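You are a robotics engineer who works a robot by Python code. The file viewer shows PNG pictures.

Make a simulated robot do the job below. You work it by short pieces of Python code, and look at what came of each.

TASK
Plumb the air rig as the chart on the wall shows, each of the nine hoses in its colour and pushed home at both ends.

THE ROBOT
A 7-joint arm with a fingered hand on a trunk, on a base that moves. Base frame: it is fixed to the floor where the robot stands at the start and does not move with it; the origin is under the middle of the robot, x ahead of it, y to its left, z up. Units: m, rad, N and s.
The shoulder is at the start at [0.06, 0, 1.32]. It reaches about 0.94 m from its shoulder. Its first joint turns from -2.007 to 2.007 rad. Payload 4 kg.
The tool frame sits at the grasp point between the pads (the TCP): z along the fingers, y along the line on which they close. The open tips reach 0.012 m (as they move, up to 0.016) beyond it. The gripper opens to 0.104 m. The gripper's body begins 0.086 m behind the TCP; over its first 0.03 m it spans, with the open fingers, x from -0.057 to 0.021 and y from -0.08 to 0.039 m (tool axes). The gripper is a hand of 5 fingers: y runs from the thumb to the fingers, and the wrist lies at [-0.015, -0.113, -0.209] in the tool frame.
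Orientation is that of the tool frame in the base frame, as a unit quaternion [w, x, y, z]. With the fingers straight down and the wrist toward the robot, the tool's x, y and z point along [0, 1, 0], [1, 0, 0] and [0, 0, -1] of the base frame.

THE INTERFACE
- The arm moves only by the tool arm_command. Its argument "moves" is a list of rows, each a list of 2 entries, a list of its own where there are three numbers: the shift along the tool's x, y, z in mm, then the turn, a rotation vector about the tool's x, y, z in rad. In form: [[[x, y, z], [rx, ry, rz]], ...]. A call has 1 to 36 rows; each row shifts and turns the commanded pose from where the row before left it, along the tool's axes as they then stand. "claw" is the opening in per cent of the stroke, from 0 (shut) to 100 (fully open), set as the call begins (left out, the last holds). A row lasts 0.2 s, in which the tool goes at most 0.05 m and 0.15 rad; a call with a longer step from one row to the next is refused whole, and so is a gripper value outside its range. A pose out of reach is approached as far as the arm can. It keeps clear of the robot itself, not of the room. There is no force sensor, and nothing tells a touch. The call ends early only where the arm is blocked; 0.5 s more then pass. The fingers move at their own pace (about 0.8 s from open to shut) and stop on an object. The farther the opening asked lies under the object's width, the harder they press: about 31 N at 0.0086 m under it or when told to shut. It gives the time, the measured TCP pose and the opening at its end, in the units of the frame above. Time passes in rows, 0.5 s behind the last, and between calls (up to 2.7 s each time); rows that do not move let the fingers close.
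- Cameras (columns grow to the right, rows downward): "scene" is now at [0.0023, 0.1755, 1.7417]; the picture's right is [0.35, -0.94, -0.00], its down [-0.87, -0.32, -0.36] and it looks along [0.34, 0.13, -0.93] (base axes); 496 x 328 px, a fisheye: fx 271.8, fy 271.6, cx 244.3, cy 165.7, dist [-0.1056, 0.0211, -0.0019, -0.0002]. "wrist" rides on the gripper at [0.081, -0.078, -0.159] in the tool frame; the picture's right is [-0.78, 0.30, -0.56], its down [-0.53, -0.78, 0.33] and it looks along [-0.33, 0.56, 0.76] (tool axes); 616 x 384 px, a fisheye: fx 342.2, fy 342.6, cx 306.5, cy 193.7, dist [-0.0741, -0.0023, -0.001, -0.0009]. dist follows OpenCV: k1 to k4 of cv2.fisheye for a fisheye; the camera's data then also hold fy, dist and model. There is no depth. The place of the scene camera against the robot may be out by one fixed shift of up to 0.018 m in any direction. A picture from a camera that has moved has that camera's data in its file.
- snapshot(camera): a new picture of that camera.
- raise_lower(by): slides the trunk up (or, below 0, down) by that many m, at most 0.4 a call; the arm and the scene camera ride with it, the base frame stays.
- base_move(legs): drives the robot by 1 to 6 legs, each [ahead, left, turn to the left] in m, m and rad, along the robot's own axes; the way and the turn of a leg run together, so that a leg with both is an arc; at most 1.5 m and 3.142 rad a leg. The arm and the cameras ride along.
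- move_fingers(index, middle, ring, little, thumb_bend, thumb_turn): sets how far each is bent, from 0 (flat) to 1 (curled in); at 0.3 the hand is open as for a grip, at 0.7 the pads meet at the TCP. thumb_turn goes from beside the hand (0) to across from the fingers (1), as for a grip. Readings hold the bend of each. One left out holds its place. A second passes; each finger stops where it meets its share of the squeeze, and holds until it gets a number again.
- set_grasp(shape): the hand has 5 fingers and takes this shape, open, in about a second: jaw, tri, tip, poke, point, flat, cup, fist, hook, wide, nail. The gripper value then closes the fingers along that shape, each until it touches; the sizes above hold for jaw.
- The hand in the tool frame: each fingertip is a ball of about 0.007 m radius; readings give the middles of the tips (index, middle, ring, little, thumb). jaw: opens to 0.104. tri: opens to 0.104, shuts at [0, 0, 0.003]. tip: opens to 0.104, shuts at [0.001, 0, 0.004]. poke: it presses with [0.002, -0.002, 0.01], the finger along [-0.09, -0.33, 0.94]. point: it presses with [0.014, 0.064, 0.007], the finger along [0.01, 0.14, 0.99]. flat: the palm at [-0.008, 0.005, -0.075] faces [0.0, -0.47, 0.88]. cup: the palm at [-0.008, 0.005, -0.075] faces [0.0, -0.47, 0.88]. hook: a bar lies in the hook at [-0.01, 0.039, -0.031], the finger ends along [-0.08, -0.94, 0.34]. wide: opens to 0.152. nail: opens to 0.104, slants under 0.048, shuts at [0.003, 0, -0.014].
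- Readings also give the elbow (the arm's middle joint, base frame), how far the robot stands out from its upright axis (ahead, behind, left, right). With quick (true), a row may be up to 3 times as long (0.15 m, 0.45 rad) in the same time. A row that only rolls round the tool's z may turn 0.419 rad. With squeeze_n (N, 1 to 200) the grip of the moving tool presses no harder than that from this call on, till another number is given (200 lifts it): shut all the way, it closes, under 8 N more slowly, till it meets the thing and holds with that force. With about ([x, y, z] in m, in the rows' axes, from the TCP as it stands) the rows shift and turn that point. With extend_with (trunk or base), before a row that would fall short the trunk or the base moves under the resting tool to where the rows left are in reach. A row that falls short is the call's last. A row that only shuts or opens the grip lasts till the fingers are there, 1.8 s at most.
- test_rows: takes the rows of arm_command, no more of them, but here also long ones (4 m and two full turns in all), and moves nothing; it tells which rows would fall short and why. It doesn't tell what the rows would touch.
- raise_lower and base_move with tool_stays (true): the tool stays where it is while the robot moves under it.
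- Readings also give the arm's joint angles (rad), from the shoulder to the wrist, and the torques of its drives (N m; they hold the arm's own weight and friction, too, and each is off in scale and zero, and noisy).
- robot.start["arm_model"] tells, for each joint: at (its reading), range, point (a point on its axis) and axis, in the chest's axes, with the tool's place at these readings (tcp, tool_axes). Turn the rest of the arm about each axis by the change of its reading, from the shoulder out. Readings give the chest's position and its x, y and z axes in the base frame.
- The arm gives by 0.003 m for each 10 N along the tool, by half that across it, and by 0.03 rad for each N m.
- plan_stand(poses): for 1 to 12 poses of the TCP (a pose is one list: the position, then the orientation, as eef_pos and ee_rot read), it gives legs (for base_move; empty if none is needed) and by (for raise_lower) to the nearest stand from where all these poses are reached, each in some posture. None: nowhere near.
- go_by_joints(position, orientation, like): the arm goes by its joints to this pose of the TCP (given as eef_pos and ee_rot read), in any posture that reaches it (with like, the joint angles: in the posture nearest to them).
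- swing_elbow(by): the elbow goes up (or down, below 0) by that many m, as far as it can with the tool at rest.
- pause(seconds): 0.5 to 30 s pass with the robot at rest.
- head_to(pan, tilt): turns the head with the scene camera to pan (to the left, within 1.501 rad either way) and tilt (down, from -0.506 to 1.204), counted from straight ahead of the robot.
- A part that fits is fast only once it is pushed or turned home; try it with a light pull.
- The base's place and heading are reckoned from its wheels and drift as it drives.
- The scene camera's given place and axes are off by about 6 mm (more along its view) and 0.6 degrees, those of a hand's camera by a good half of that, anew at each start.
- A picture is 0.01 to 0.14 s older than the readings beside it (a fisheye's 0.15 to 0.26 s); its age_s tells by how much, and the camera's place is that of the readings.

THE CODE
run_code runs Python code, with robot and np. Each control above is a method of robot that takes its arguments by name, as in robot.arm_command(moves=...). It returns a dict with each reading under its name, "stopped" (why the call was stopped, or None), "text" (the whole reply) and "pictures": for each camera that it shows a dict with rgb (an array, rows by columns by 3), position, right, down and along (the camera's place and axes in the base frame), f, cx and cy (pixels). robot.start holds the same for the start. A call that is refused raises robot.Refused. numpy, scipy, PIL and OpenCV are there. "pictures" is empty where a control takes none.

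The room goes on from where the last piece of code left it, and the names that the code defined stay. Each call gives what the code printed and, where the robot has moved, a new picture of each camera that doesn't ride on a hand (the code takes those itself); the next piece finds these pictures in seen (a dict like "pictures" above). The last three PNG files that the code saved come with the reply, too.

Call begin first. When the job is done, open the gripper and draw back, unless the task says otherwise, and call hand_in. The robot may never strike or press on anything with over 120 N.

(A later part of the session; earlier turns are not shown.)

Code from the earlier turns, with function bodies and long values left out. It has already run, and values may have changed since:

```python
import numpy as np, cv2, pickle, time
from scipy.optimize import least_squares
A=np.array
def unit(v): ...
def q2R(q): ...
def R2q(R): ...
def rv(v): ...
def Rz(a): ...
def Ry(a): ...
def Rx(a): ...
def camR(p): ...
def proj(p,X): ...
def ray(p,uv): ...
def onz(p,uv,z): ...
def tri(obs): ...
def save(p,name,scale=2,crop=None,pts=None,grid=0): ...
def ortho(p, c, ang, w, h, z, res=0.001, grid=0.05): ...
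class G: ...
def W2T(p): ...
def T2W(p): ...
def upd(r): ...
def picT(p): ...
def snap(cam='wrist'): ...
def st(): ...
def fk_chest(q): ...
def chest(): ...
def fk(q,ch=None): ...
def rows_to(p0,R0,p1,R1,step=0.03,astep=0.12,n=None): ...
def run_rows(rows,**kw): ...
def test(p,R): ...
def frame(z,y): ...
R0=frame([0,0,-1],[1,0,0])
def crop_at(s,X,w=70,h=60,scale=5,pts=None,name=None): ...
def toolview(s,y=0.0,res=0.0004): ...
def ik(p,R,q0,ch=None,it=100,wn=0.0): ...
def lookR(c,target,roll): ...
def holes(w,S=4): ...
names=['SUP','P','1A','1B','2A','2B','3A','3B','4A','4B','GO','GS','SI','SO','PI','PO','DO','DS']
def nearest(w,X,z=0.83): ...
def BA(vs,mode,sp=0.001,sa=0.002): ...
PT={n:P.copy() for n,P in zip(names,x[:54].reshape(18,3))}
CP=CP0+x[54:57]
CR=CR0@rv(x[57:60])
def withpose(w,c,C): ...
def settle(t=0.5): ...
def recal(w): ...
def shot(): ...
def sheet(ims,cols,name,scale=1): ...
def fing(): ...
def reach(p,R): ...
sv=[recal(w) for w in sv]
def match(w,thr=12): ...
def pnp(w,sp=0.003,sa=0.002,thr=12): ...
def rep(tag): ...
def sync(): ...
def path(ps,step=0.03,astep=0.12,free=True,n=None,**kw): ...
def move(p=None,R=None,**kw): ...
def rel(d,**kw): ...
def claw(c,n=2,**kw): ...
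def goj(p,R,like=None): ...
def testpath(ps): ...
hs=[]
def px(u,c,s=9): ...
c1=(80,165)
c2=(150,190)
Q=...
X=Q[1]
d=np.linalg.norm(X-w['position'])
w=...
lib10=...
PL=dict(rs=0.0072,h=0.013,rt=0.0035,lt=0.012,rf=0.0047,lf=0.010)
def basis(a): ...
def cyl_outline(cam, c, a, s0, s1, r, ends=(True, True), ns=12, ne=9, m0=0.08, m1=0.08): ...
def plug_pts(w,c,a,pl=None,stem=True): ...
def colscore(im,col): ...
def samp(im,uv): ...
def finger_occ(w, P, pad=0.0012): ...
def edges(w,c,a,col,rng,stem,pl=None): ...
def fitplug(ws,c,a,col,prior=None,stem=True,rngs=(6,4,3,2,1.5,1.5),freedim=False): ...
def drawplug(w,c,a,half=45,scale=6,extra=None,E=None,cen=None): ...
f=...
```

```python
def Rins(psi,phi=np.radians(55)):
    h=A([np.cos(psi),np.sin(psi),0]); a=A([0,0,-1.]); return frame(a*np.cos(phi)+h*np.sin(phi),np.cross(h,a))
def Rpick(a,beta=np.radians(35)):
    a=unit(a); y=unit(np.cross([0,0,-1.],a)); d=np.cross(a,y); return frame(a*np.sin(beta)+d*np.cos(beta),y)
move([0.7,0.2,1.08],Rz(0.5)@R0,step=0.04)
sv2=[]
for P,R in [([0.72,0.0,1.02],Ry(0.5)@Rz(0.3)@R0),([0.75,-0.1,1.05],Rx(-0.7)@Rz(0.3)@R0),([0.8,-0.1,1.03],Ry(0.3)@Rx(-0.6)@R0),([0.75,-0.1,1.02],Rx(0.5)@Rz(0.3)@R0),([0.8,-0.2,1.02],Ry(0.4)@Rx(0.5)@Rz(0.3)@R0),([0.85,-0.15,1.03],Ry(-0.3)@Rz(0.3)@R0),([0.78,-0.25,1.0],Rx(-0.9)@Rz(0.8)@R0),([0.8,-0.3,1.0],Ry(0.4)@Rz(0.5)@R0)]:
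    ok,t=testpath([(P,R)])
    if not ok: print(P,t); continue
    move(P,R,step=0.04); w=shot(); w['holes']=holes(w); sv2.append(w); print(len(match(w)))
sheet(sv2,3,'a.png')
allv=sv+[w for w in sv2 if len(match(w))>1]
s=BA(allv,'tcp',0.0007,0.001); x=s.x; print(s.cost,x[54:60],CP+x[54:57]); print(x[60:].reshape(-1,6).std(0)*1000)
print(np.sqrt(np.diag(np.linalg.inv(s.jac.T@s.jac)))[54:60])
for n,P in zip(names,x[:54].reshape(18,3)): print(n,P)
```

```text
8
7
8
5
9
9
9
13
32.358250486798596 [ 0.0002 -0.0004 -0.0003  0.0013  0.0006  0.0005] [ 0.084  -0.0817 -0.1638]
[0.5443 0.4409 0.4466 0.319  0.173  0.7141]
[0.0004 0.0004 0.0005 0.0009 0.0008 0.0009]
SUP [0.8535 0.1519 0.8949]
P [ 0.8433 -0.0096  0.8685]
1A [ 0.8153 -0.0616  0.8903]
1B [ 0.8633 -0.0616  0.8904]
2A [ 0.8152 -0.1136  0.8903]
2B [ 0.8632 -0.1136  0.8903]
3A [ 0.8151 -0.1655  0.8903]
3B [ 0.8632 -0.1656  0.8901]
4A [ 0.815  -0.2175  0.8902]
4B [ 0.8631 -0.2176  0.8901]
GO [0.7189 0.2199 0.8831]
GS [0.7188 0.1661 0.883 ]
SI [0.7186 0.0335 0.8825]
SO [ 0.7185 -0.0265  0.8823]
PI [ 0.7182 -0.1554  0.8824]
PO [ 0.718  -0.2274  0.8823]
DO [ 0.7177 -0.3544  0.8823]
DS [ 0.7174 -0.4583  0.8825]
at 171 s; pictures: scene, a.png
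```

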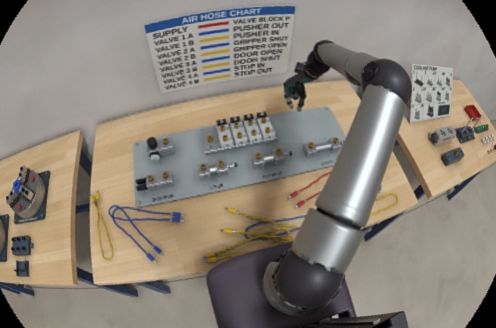

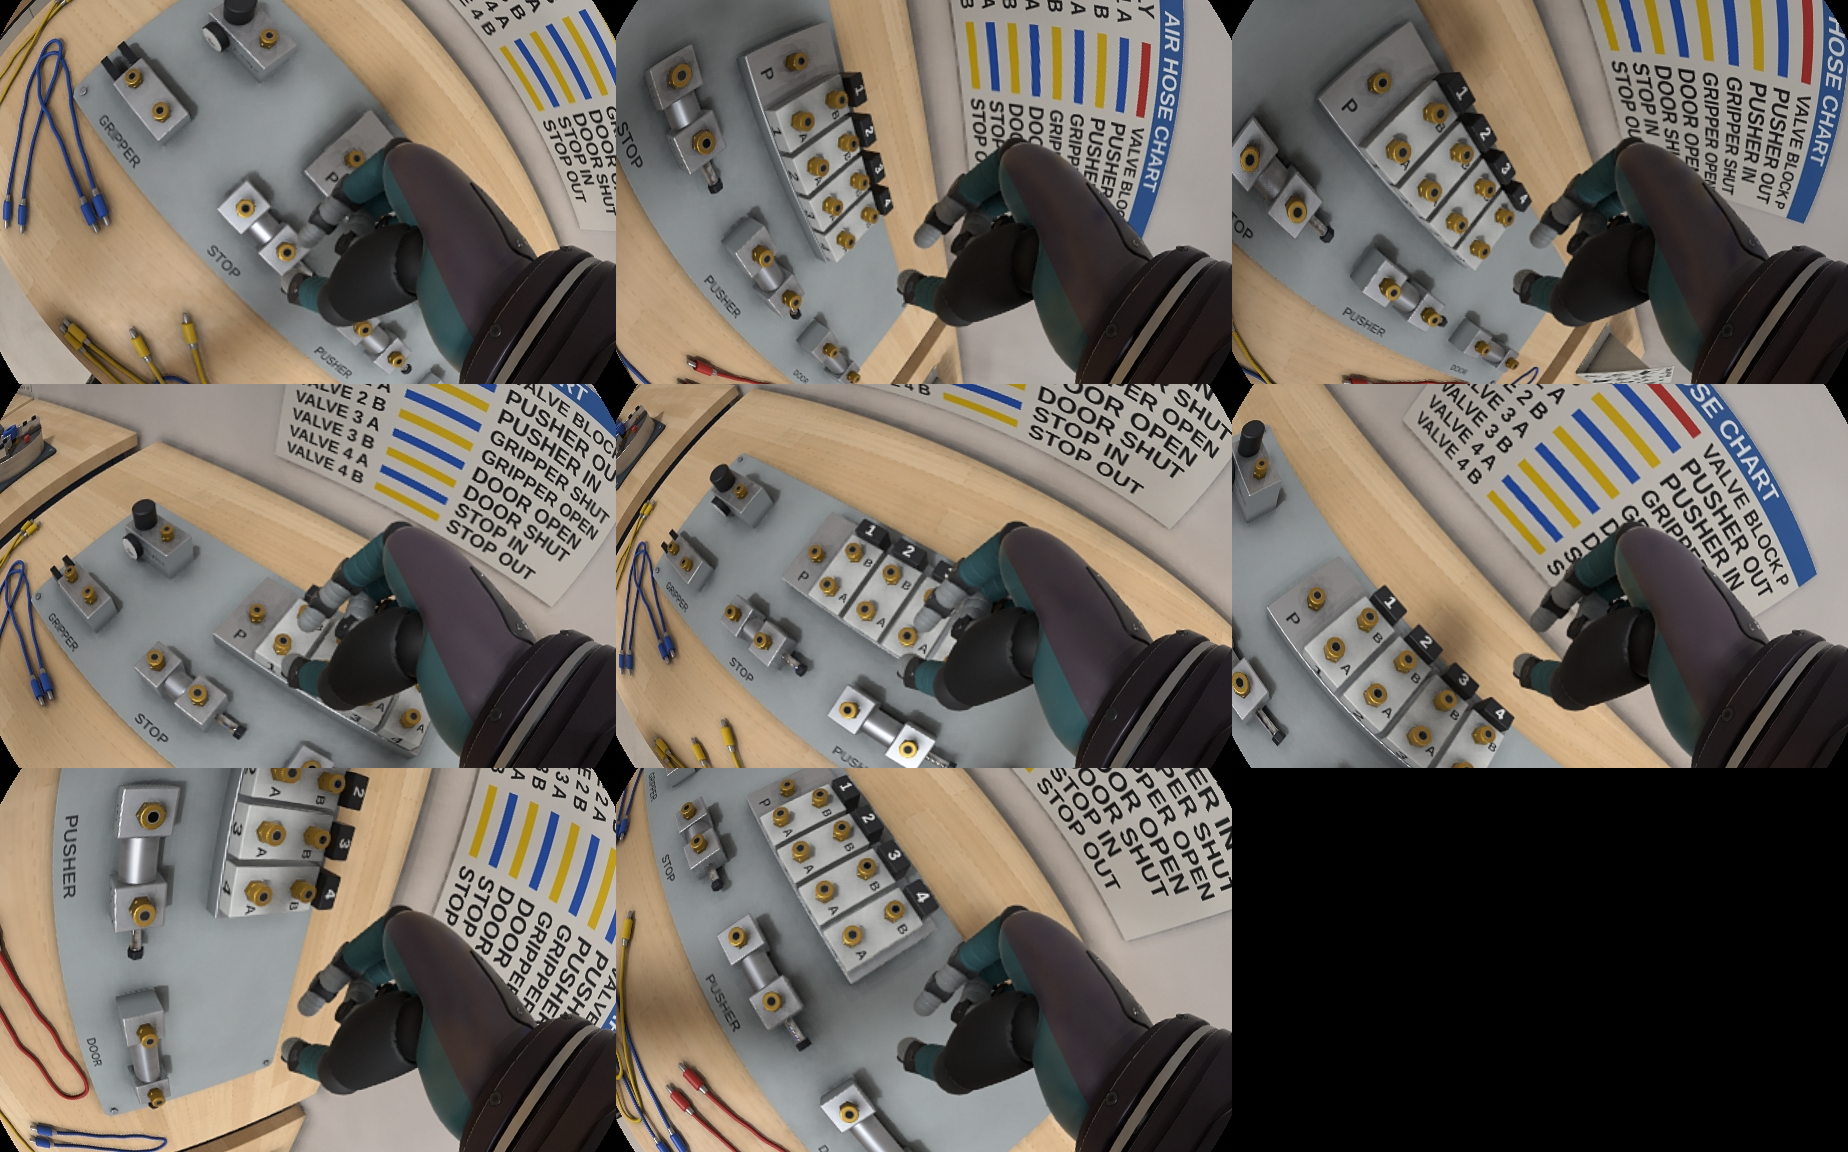

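```python
PT={n:P.copy() for n,P in zip(names,x[:54].reshape(18,3))}
CP=CP+x[54:57]; CR=CR@rv(x[57:60])
pickle.dump((PT,CP,CR),open('cal.pkl','wb'))
sv=[recal(w) for w in sv]; sv2=[recal(w) for w in sv2]; hs=[recal(w) for w in hs]
V=[pnp(w,0.0008,0.001) for w in sv2]; H=[pnp(w,0.0008,0.001) if len(match(w))>0 else w for w in hs]
def sweep(ws,c,size,zs):
    out=[]
    for z in zs:
        I=[ortho(w,c,0,size[0],size[1],z,0.0007).astype(np.float32).mean(2) for w in ws]
        I=[i-cv2.GaussianBlur(i,(0,0),5) for i in I]; I=[i/np.sqrt((i*i).sum()) for i in I]
        out.append(np.mean([(I[a]*I[b]).sum() for a in range(len(I)) for b in range(a)]))
    out=A(out); return zs[out.argmax()],out.max()
zs=np.arange(0.805,0.83,0.00025)
print('plate',sweep([V[0],V[3],V[4],V[1]],(0.653,0.004),(0.06,0.02),zs),sweep([V[1],V[6],V[7]],(0.653,-0.19),(0.07,0.02),zs))
print('table',sweep([V[0],V[3],V[4],H[3],H[4]],(0.59,0.05),(0.08,0.05),zs),sweep([V[0],V[3],H[4],H[5]],(0.575,0.15),(0.06,0.04),zs))
w=V[0]; save(w,'a.png',8,(260,190,380,320),pts=proj(w,w['tips'][[0,4]]@w['tR'].T+w['tp']))
sheet([ortho(w,(0.6,0.05),0,0.3,0.2,0.813,0.0006) for w in [V[0],V[3],V[4],H[3],H[4]]],3,'b.png')
```

```text
plate (np.float64(0.8297499999999973), np.float32(0.82052726)) (np.float64(0.8297499999999973), np.float32(0.83823854))
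table (np.float64(0.8197499999999984), np.float32(0.32959634)) (np.float64(0.8292499999999974), np.float32(0.40556476))
at 171 s; pictures: a.png, b.png
```

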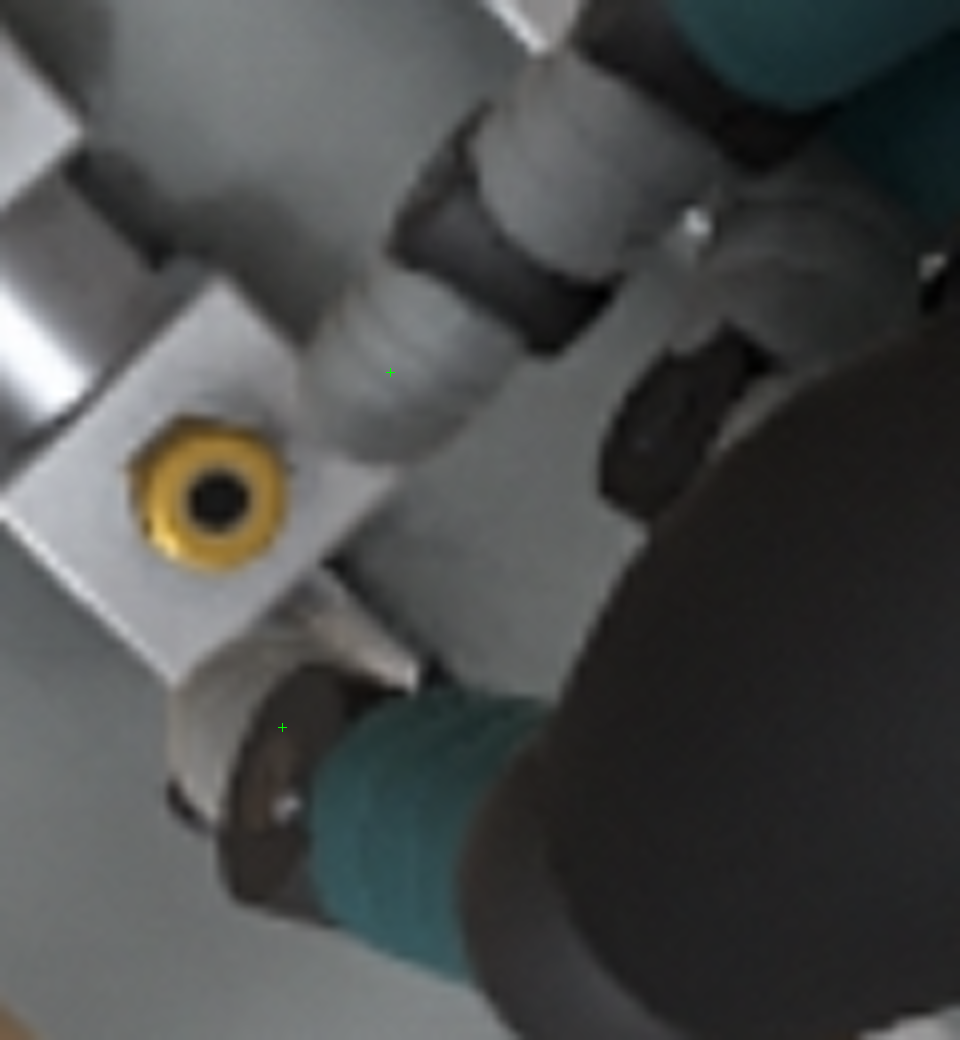

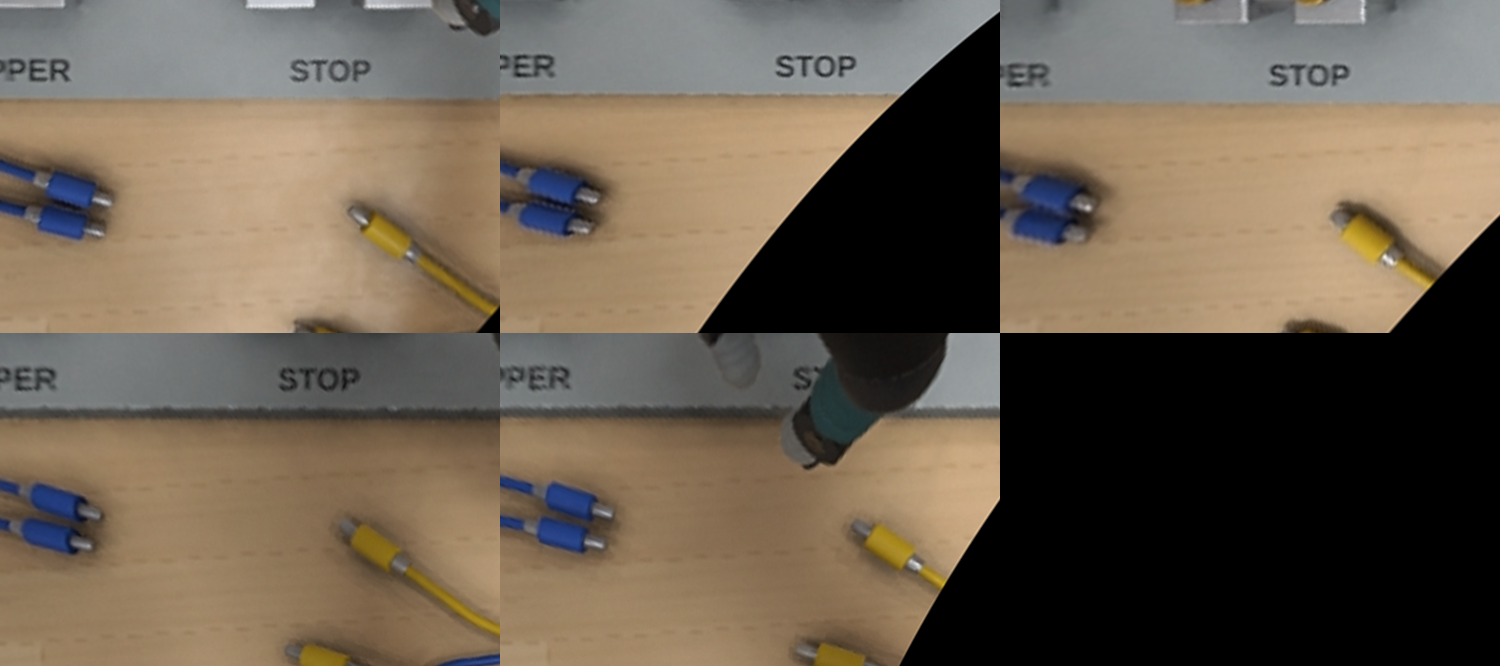

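```python
zs=np.arange(0.812,0.84,0.00025)
print('plate',sweep([V[0],V[3],V[4],V[1]],(0.66,0.004),(0.06,0.02),zs),sweep([V[1],V[6],V[7]],(0.66,-0.19),(0.07,0.02),zs))
print('table',sweep([V[0],V[4],H[3],H[4]],(0.585,0.07),(0.07,0.07),zs))
for ws,c,a,col in [([V[0],V[3],V[4],H[3],H[4]],[0.567,0.155,0.827],[-0.2,-1,0],'b'),([V[0],V[4],H[3],H[4]],[0.56,-0.03,0.827],[0.55,0.8,0],'y'),([V[6],V[7],H[1],H[2]],[0.571,-0.241,0.827],[-0.27,0.96,0],'r'),([V[7],H[0],H[1],H[2]],[0.533,-0.252,0.827],[-0.27,0.96,0],'r')]:
    f=fitplug(ws,c,a,col,stem=False,freedim=True); print({k:v for k,v in f.items() if k not in('E',)})
def handmask(w):
    m=np.zeros((384,616),np.uint8)
    cv2.fillPoly(m,[A([(272,270),(292,262),(292,225),(305,190),(330,165),(380,135),(415,132),(470,165),(510,205),(540,250),(565,240),(616,255),(616,384),(455,384),(450,350),(415,305),(340,335),(280,305)])],1)
    return m
def mosaic(ws,c,size,z=0.823,res=0.001):
    acc=0;ww=0
    for w in ws:
        yy,xx=np.mgrid[:w['rgb'].shape[0],:w['rgb'].shape[1]]
        wt=np.clip(1-np.hypot((xx-w['cx'])/330,(yy-w['cy'])/330),0,1)**0.5*np.clip(np.minimum(np.minimum(yy,yy.max()-yy),np.minimum(xx,xx.max()-xx))/6-0.3,0,1)
        if w['cam']=='wrist': wt=wt*(1-handmask(w))
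        d=ray(w,np.stack([xx,yy],-1).reshape(-1,2)).reshape(yy.shape+(3,)); wt=wt*np.clip(-d[...,2],0,1)**8/(w['position'][2]-z)**4
        q=dict(w); q['rgb']=wt.astype(np.float32); W=np.clip(ortho(q,c,0,size[0],size[1],z,res),0,None)[...,None].astype(float)**3
        acc=acc+W*ortho(w,c,0,size[0],size[1],z,res); ww=ww+W
    im=(acc/(ww+1e-30)).astype(np.uint8)
    for X in np.arange(0.3,1.2,0.05):
        v=int((c[0]+size[1]/2-X)/res); cv2.line(im,(0,v),(12,v),(255,0,255),1); cv2.putText(im,'%.2f'%X,(14,v+4),0,.4,(255,0,255),1)
    for Y in np.arange(-0.9,0.7,0.05):
        u=int((c[1]+size[0]/2-Y)/res); cv2.line(im,(u,0),(u,12),(255,0,255),1); cv2.putText(im,'%.2f'%Y,(u-16,24),0,.4,(255,0,255),1)
    return im
save(mosaic(H+V+sv,(0.7,-0.1),(1.4,0.7)),'a.png',1)
```

```text
plate (np.float64(0.830499999999998), np.float32(0.9091193)) (np.float64(0.830499999999998), np.float32(0.9032755))
table (np.float64(0.8202499999999991), np.float32(0.71090436))
{'c': array([0.5715, 0.1579, 0.8285]), 'a': array([-0.2438, -0.9694,  0.0281]), 'n': 158, 'nall': 172, 'rms': 0.2973387164933632, 'pl': {'rs': np.float64(0.006713083822305509), 'h': np.float64(0.011865490123585629), 'rt': np.float64(0.0035), 'lt': np.float64(0.012), 'rf': 0.0047, 'lf': 0.01}, 'sd': array([0.    , 0.0001, 0.0001, 0.0001, 0.0003, 0.    , 0.0001, 0.01  , 0.01  ])}
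{'c': array([ 0.5648, -0.028 ,  0.8291]), 'a': array([ 0.5752,  0.815 , -0.0693]), 'n': 121, 'nall': 143, 'rms': 0.3678964405723137, 'pl': {'rs': np.float64(0.006881401751715095), 'h': np.float64(0.01186453802050961), 'rt': np.float64(0.0035), 'lt': np.float64(0.012), 'rf': 0.0047, 'lf': 0.01}, 'sd': array([0.0001, 0.0001, 0.0001, 0.0001, 0.0003, 0.    , 0.0001, 0.01  , 0.01  ])}
{'c': array([ 0.5696, -0.2416,  0.8277]), 'a': array([-0.2968,  0.9547, -0.0217]), 'n': 85, 'nall': 106, 'rms': 0.4015346399213785, 'pl': {'rs': np.float64(0.007524103587670283), 'h': np.float64(0.012258483367125716), 'rt': np.float64(0.0035), 'lt': np.float64(0.012), 'rf': 0.0047, 'lf': 0.01}, 'sd': array([0.    , 0.0001, 0.0001, 0.0002, 0.0003, 0.    , 0.0001, 0.01  , 0.01  ])}
{'c': array([ 0.5314, -0.253 ,  0.8277]), 'a': array([-0.2859,  0.9563, -0.0615]), 'n': 133, 'nall': 143, 'rms': 0.37234375840143236, 'pl': {'rs': np.float64(0.0073630533220825425), 'h': np.float64(0.012264331190072506), 'rt': np.float64(0.0035), 'lt': np.float64(0.012), 'rf': 0.0047, 'lf': 0.01}, 'sd': array([0.    , 0.0001, 0.0001, 0.0002, 0.0003, 0.    , 0.0001, 0.01  , 0.01  ])}
at 171 s; pictures: a.png
```

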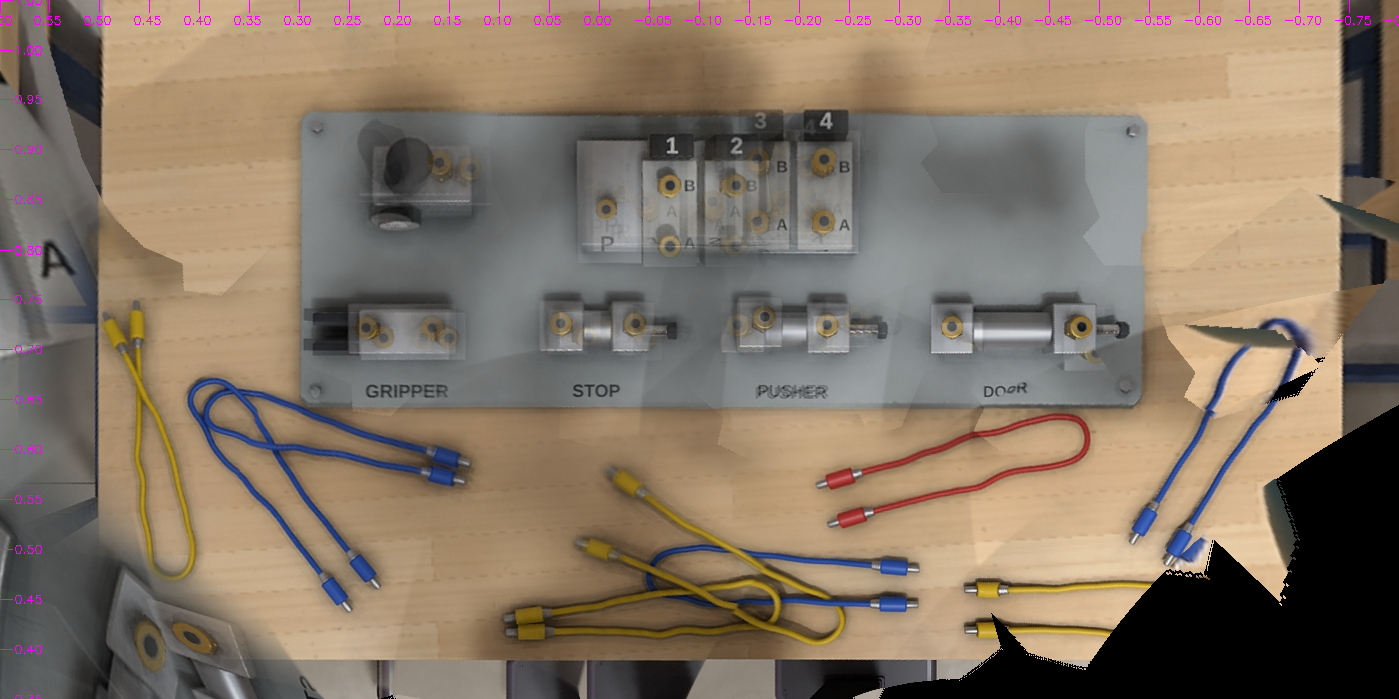

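```python
PL.update(rs=0.007,h=0.012); ZT=0.8203; ZP=ZT+0.007
PIN=A([0.0002,-0.0007,0.0038])
c=A([0.5314,-0.253,ZP]); a=unit([-0.29,0.956,0])
R=Rpick(a,np.radians(35)); p=c-R@PIN
print(testpath([([0.65,-0.28,1.0],R),(p+[0,0,0.06],R),(p,R)]))
path([([0.65,-0.28,1.0],R),(p+[0,0,0.06],R)]); claw(26); st(); fing()
flat=lambda z=ZP,sz=0.0005,sa=0.02:(lambda c,a:A([(c[2]-z)/sz,a[2]/sa]))
w=shot(); f=fitplug([w],c,a,'r',flat(),stem=False); print(f['c'],f['a'],f['n'],f['nall'],f['rms'])
sheet([w,drawplug(w,f['c'],f['a'],32,6,E=f['E'][0])],2,'a.png')
```

```text
(True, 'every row is in reach')
t 174.7 p [ 0.5324 -0.2559  0.8891] x [-0.238  0.786  0.571] y [ 0.957  0.291 -0.002] z [-0.167  0.546 -0.821] open 0.0267 
 q [ 1.613  1.19   0.707  1.92   0.126  0.632 -1.34 ] tq [0.24, -16.02, 4.93, -0.43, 0.44, 0.63, 0.0] elbow [ 0.2464 -0.4259  1.33  ]
tip open 0.0267 bend [0.59, 0.93, 0.95, 0.96, 0.6, 1.0] [[-0.8, 20.2, 3.9], [-9.2, -4.6, -46.8], [0.4, -21.0, 3.4]]
[ 0.5329 -0.2525  0.8273] [-0.2313  0.9729  0.    ] 4 4 0.07715223519620981
at 175 s; pictures: scene, a.png
```

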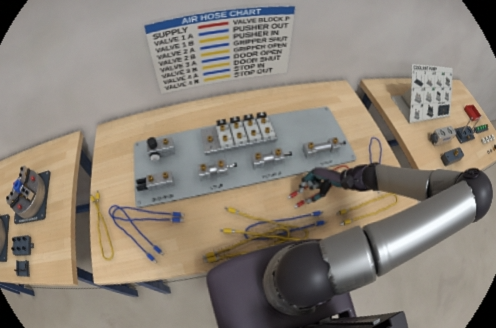

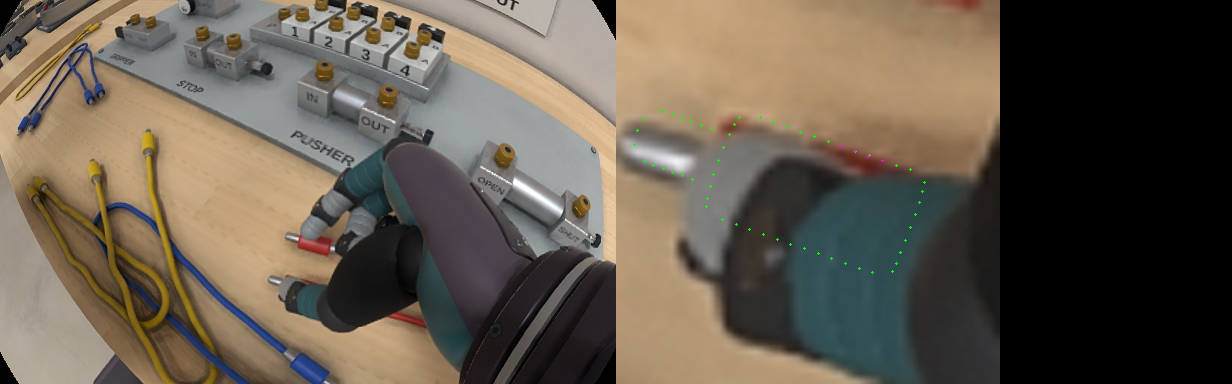

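```python
move(p+[0,0,0.015],R,step=0.02)
w=shot(); f=fitplug([w],c,a,'r',flat(),stem=False); print(f['c'],f['a'],f['n'],f['nall'],f['rms']); st()
sheet([w,drawplug(w,f['c'],f['a'],48,4,E=f['E'][0])],2,'a.png',2)
```

```text
[ 0.5315 -0.2522  0.828 ] [-0.261   0.9646 -0.0373] 23 31 0.4246576816547055
t 176.8 p [ 0.532  -0.2547  0.8468] x [-0.237  0.784  0.574] y [ 0.957  0.29  -0.001] z [-0.167  0.549 -0.819] open 0.0268 
 q [ 1.587  1.307  0.661  1.861  0.096  0.59  -1.381] tq [0.29, -16.75, 5.04, 0.42, 0.43, 0.64, -0.02] elbow [ 0.2546 -0.4392  1.2913]
at 177 s; pictures: scene
```

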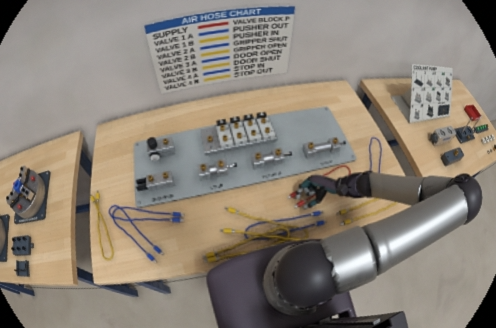

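```python
w1=w
move(p+[0,0,0.001],R,step=0.008,free=False)
w=shot(); f=fitplug([w],c,a,'r',flat(),stem=False); print(f['c'],f['a'],f['n'],f['nall'],f['rms']); st(); fing()
print('plug in tool',w['tR'].T@(f['c']-w['tp']))
sheet([save(w1,None,5,(240,180,400,320)),drawplug(w,f['c'],f['a'],70,5,E=f['E'][0])],2,'a.png')
```

```text
[ 0.5312 -0.2535  0.8289] [-0.2578  0.965  -0.0484] 37 37 0.26175771398357967
t 178.1 p [ 0.5338 -0.2563  0.8314] x [-0.237  0.784  0.574] y [ 0.957  0.29  -0.001] z [-0.167  0.549 -0.819] open 0.0277 
 q [ 1.576  1.346  0.648  1.831  0.089  0.585 -1.391] tq [0.59, -15.15, 3.62, -0.04, -0.04, -0.06, -0.23] elbow [ 0.2612 -0.4399  1.281 ]
tip open 0.0277 bend [0.59, 0.93, 0.95, 0.96, 0.59, 1.0] [[-0.5, 19.6, 3.9], [-9.2, -4.6, -46.8], [0.7, -20.6, 2.8]]
plug in tool [ 0.0013 -0.0017  0.004 ]
at 178 s; pictures: scene, a.png
```

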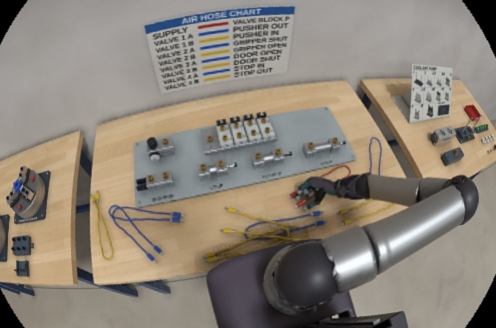

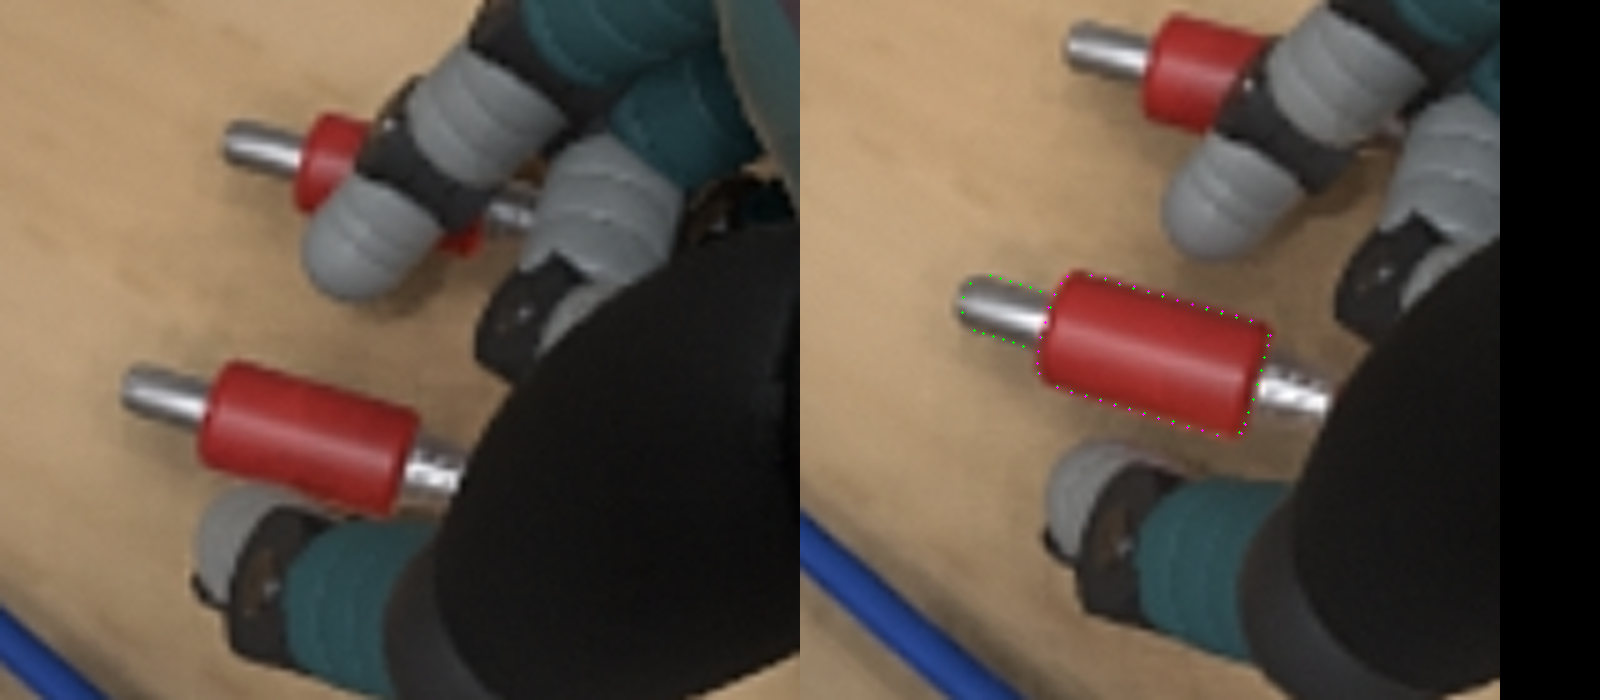

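```python
def inhand(w,col,c0=None,a0=None,stem=False,sy=0.0004):
    tp,tR=w['tp'],w['tR']; ym=(w['tips'][0][1]+w['tips'][4][1])/2
    c0=PIN if c0 is None else c0; a0=A([0.82,0,0.574]) if a0 is None else a0
    pr=lambda c,a:A([((tR.T@(c-tp))[1]-ym)/sy,(tR.T@a)[1]/0.05])
    f=fitplug([w],tp+tR@c0,tR@a0,col,pr,stem=stem); f['ct']=tR.T@(f['c']-tp); f['at']=tR.T@f['a']
    print('in hand c',(f['ct']*1000).round(1),'a',f['at'].round(3),'phi %.1f'%np.degrees(np.arctan2(f['at'][0],f['at'][2])),'fit',f['n'],f['nall'],round(f['rms'],2))
    return f
rel([0,0,0.0007],free=False); st()
claw(0,4,squeeze_n=200); fing(); st(); w=shot(); f=inhand(w,'r'); ims=[drawplug(w,f['c'],f['a'],60,4)]
rel([0,0,0.02],step=0.008); fing(); w=shot(); f=inhand(w,'r',f['ct'],f['at']); ims.append(drawplug(w,f['c'],f['a'],60,4))
rel([0,0,0.06],step=0.02); fing(); w=shot(); f=inhand(w,'r',f['ct'],f['at']); ims.append(drawplug(w,f['c'],f['a'],60,4))
sheet(ims,3,'a.png'); save(w,'b.png',2)
```

```text
t 178.6 p [ 0.5336 -0.256   0.8316] x [-0.235  0.783  0.575] y [ 0.958  0.288 -0.   ] z [-0.166  0.551 -0.818] open 0.0277 
 q [ 1.578  1.346  0.648  1.831  0.089  0.585 -1.391] tq [1.06, -16.96, 3.97, -0.36, 0.05, 0.12, -0.2] elbow [ 0.2612 -0.4399  1.281 ]
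tip open 0.0089 bend [0.68, 0.95, 0.97, 0.98, 0.66, 1.0] [[1.1, 9.9, 4.1], [-8.3, -3.5, -49.8], [1.9, -13.5, 2.7]]
t 180.1 p [ 0.5325 -0.2558  0.8317] x [-0.236  0.785  0.572] y [0.958 0.287 0.001] z [-0.163  0.549 -0.82 ] open 0.0089 
 q [ 1.578  1.346  0.648  1.831  0.087  0.585 -1.393] tq [0.59, -16.21, 5.11, 0.36, 0.34, 0.45, -0.11] elbow [ 0.2562 -0.4395  1.2793]
in hand c [ 0.7 -1.8  5.3] a [0.726 0.045 0.686] phi 46.6 fit 19 20 0.24
tip open 0.0097 bend [0.67, 1.0, 1.0, 1.0, 0.65, 1.0] [[1.2, 11.4, 3.9], [-9.4, -2.7, -58.0], [0.3, -12.4, 3.3]]
in hand c [ 0.1 -1.   6.3] a [0.733 0.049 0.679] phi 47.2 fit 21 23 0.27
tip open 0.0097 bend [0.67, 1.0, 1.0, 1.0, 0.65, 1.0] [[1.2, 11.4, 3.9], [-9.4, -2.7, -58.0], [0.3, -12.4, 3.3]]
in hand c [-0.  -1.1  6.4] a [0.739 0.026 0.673] phi 47.7 fit 18 21 0.3
at 184 s; pictures: scene, a.png, b.png
```

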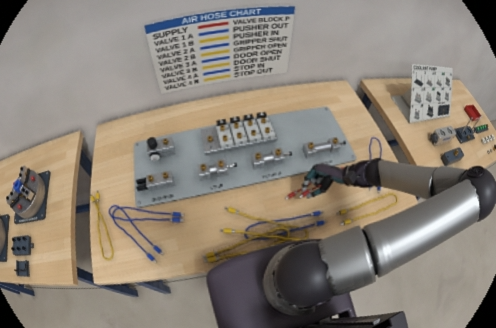

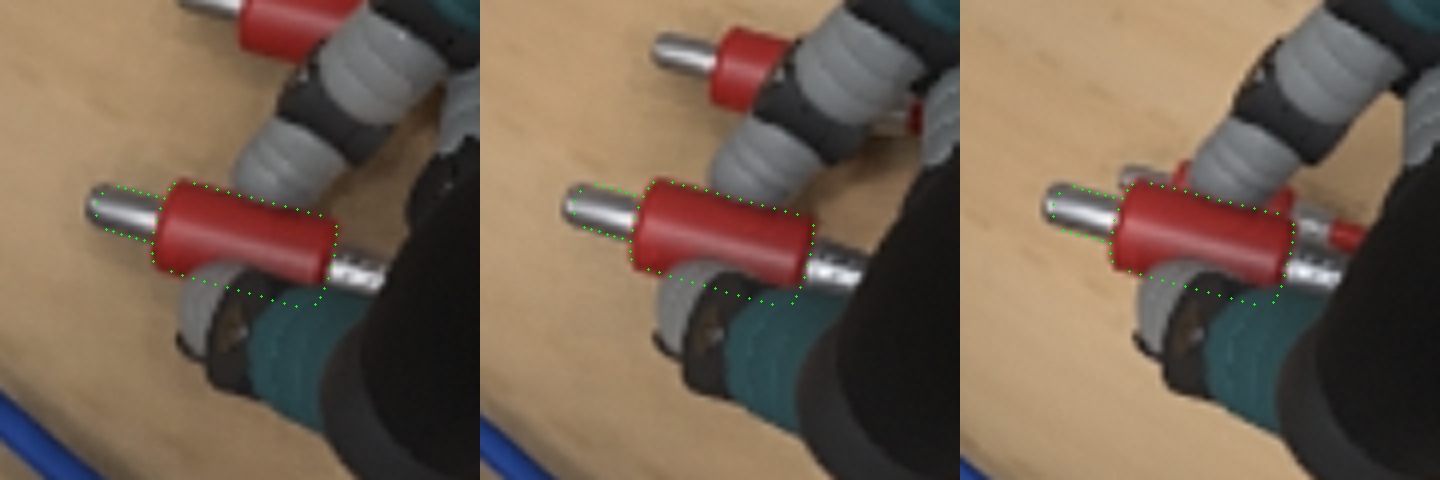

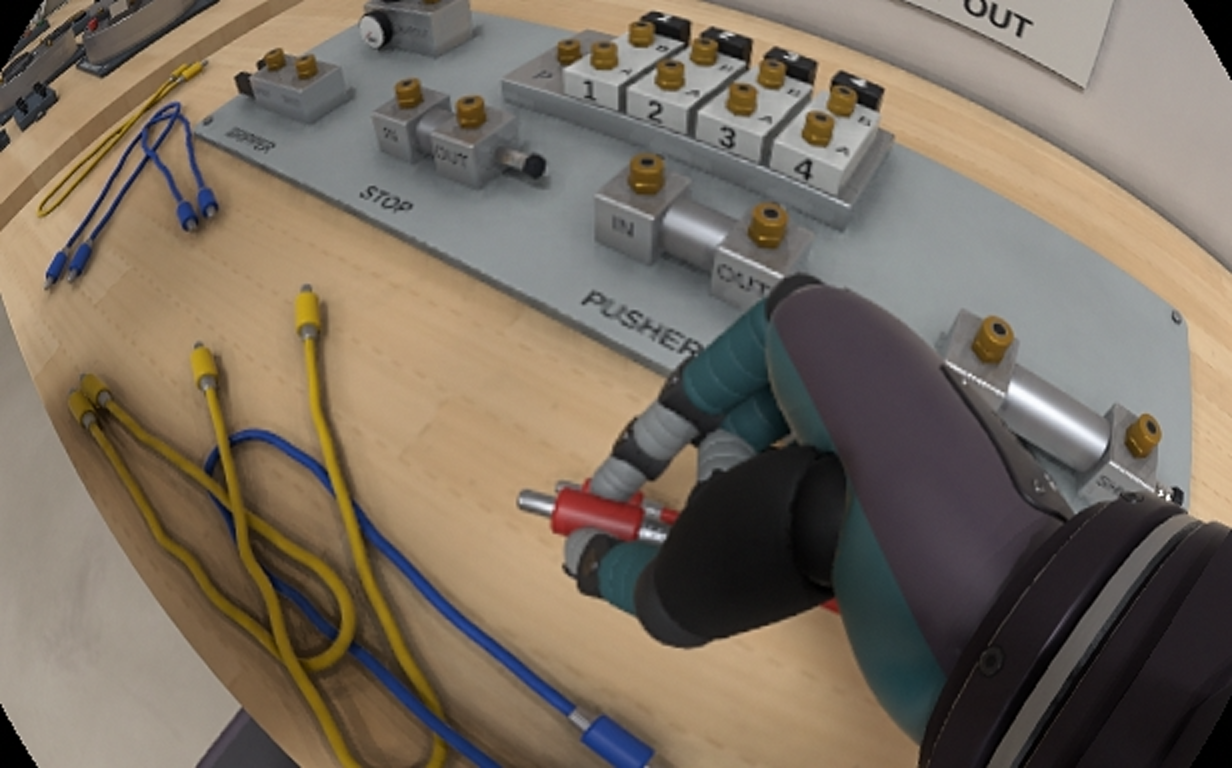

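```python
for psi in [0.3,0,-0.4,-0.8,-1.2,-1.57]:
    print(psi,testpath([([0.6,-0.2,1.0],None),([0.68,-0.1,1.03],Rins(psi,0.87))]))
path([([0.6,-0.2,1.0],None),([0.68,-0.1,1.03],Rins(-0.4,0.87))]); st(); fing()
w=shot(); f=inhand(w,'r',f['ct'],f['at']); 
sheet([w,drawplug(w,f['c'],f['a'],48,4,E=f['E'][0])],2,'a.png',1.5)
s=snap('scene'); save(s,'b.png',4,(100,60,400,280))
```

```text
0.3 (True, 'every row is in reach')
0 (True, 'every row is in reach')
-0.4 (True, 'every row is in reach')
-0.8 (True, 'every row is in reach')
-1.2 (True, 'every row is in reach')
-1.57 (True, 'every row is in reach')
t 188.5 p [ 0.678  -0.0978  1.0308] x [-0.594  0.254 -0.763] y [0.391 0.921 0.002] z [ 0.703 -0.297 -0.646] open 0.0002 
 q [ 1.147  0.791  1.051  2.44  -0.173 -0.532 -1.834] tq [0.44, -10.7, 4.19, -2.09, -0.31, -0.89, 0.05] elbow [ 0.3667 -0.3274  1.4478]
tip open 0.0002 bend [0.77, 0.99, 1.0, 1.0, 0.81, 1.0] [[5.3, -15.6, -4.7], [-8.8, -0.6, -56.5], [-4.9, 10.5, -7.0]]
in hand c [-0.  -2.6  6.4] a [0.739 0.    0.673] phi 47.7 fit 0 0 9
at 189 s; pictures: scene, a.png, b.png
```

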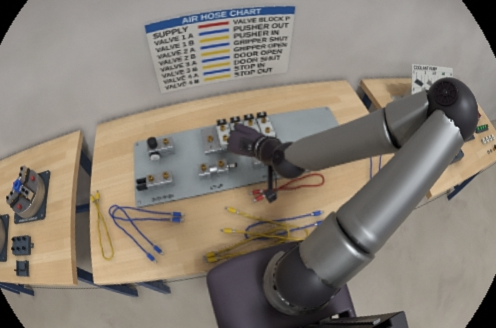

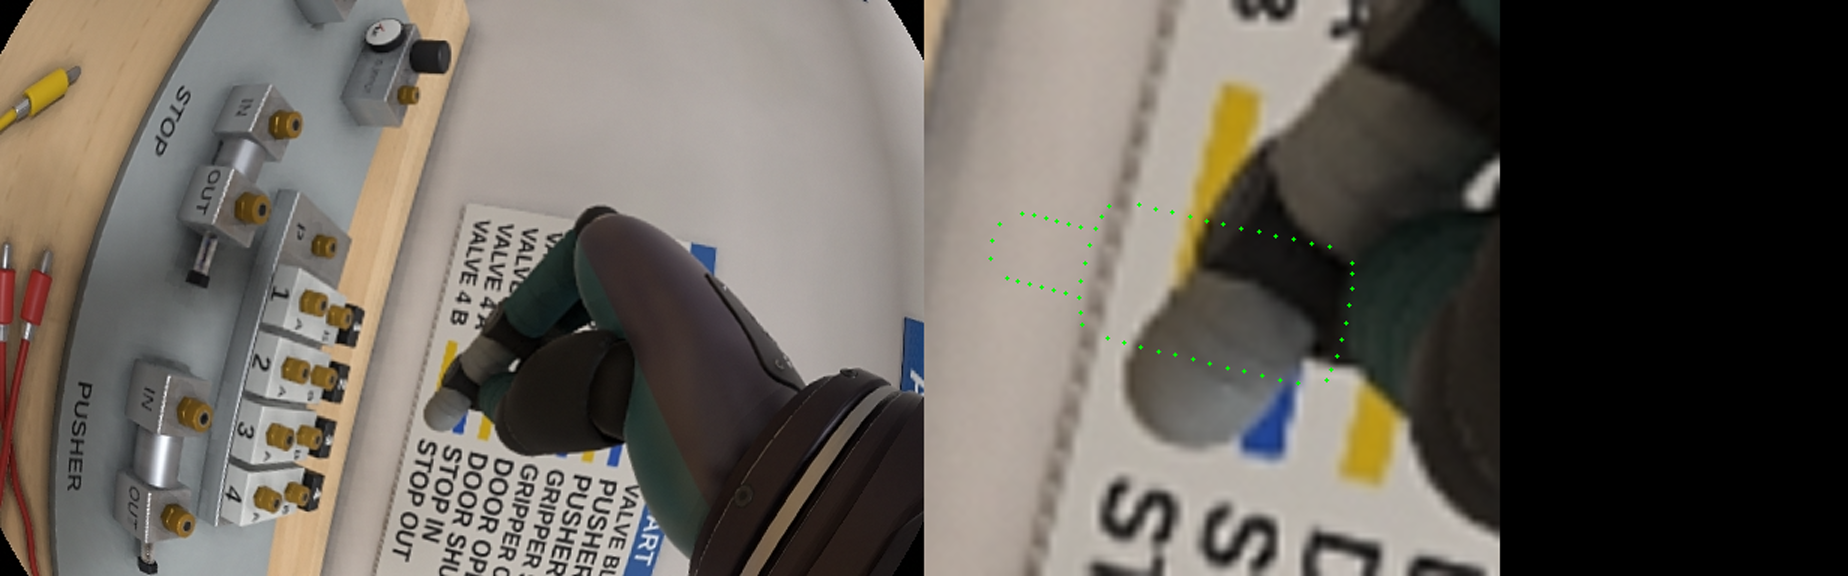

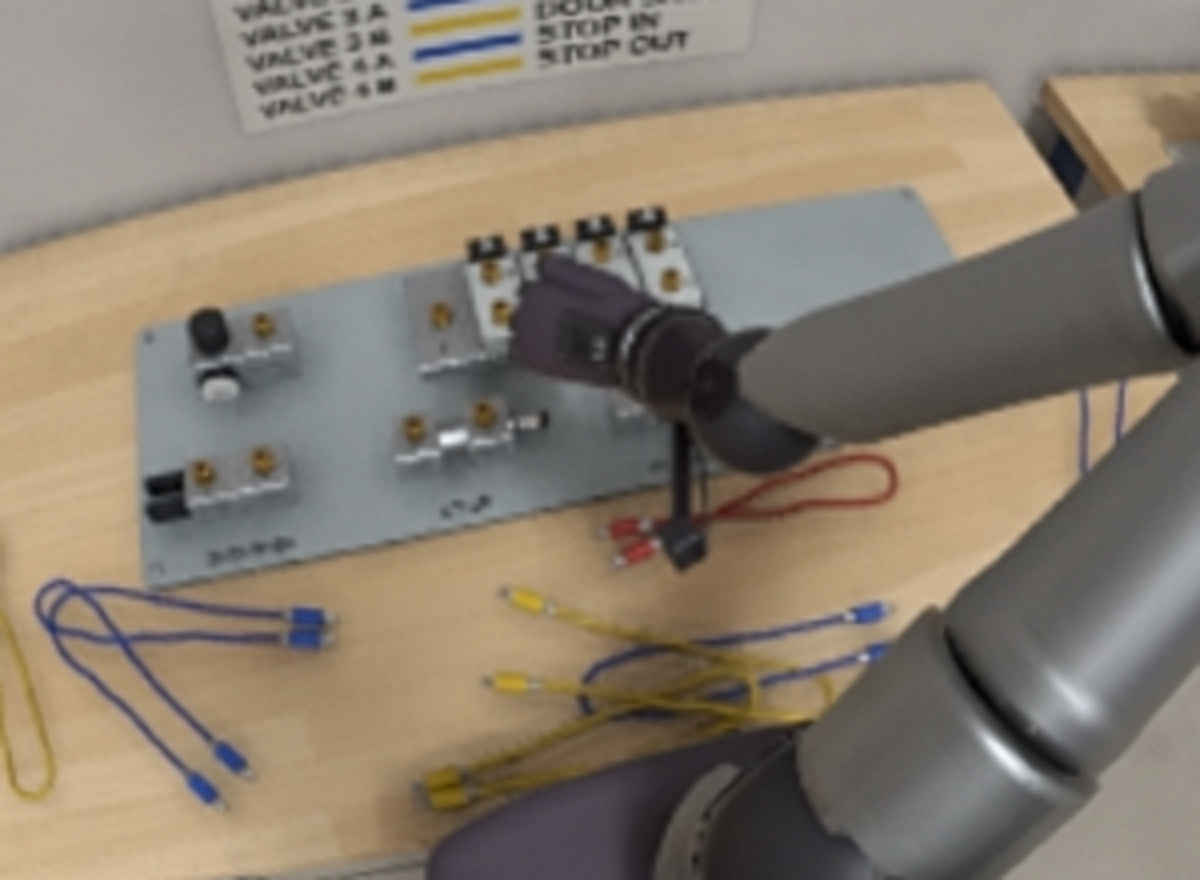

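```python
claw(30,3); fing()
move([0.62,-0.33,0.97],Rz(0.6)@R0); w1=shot()
move([0.62,-0.4,0.97],Rz(0.0)@R0); w2=shot()
sheet([w1,w2],2,'a.png',1.5)
save(mosaic([w1,w2],(0.58,-0.3),(0.5,0.3),0.825,0.0004),'b.png',1)
```

```text
tip open 0.0328 bend [0.57, 0.93, 0.95, 0.96, 0.57, 1.0] [[-0.2, 23.4, 4.7], [-8.9, -2.5, -46.5], [0.3, -24.0, 2.6]]
at 196 s; pictures: scene, a.png, b.png
```

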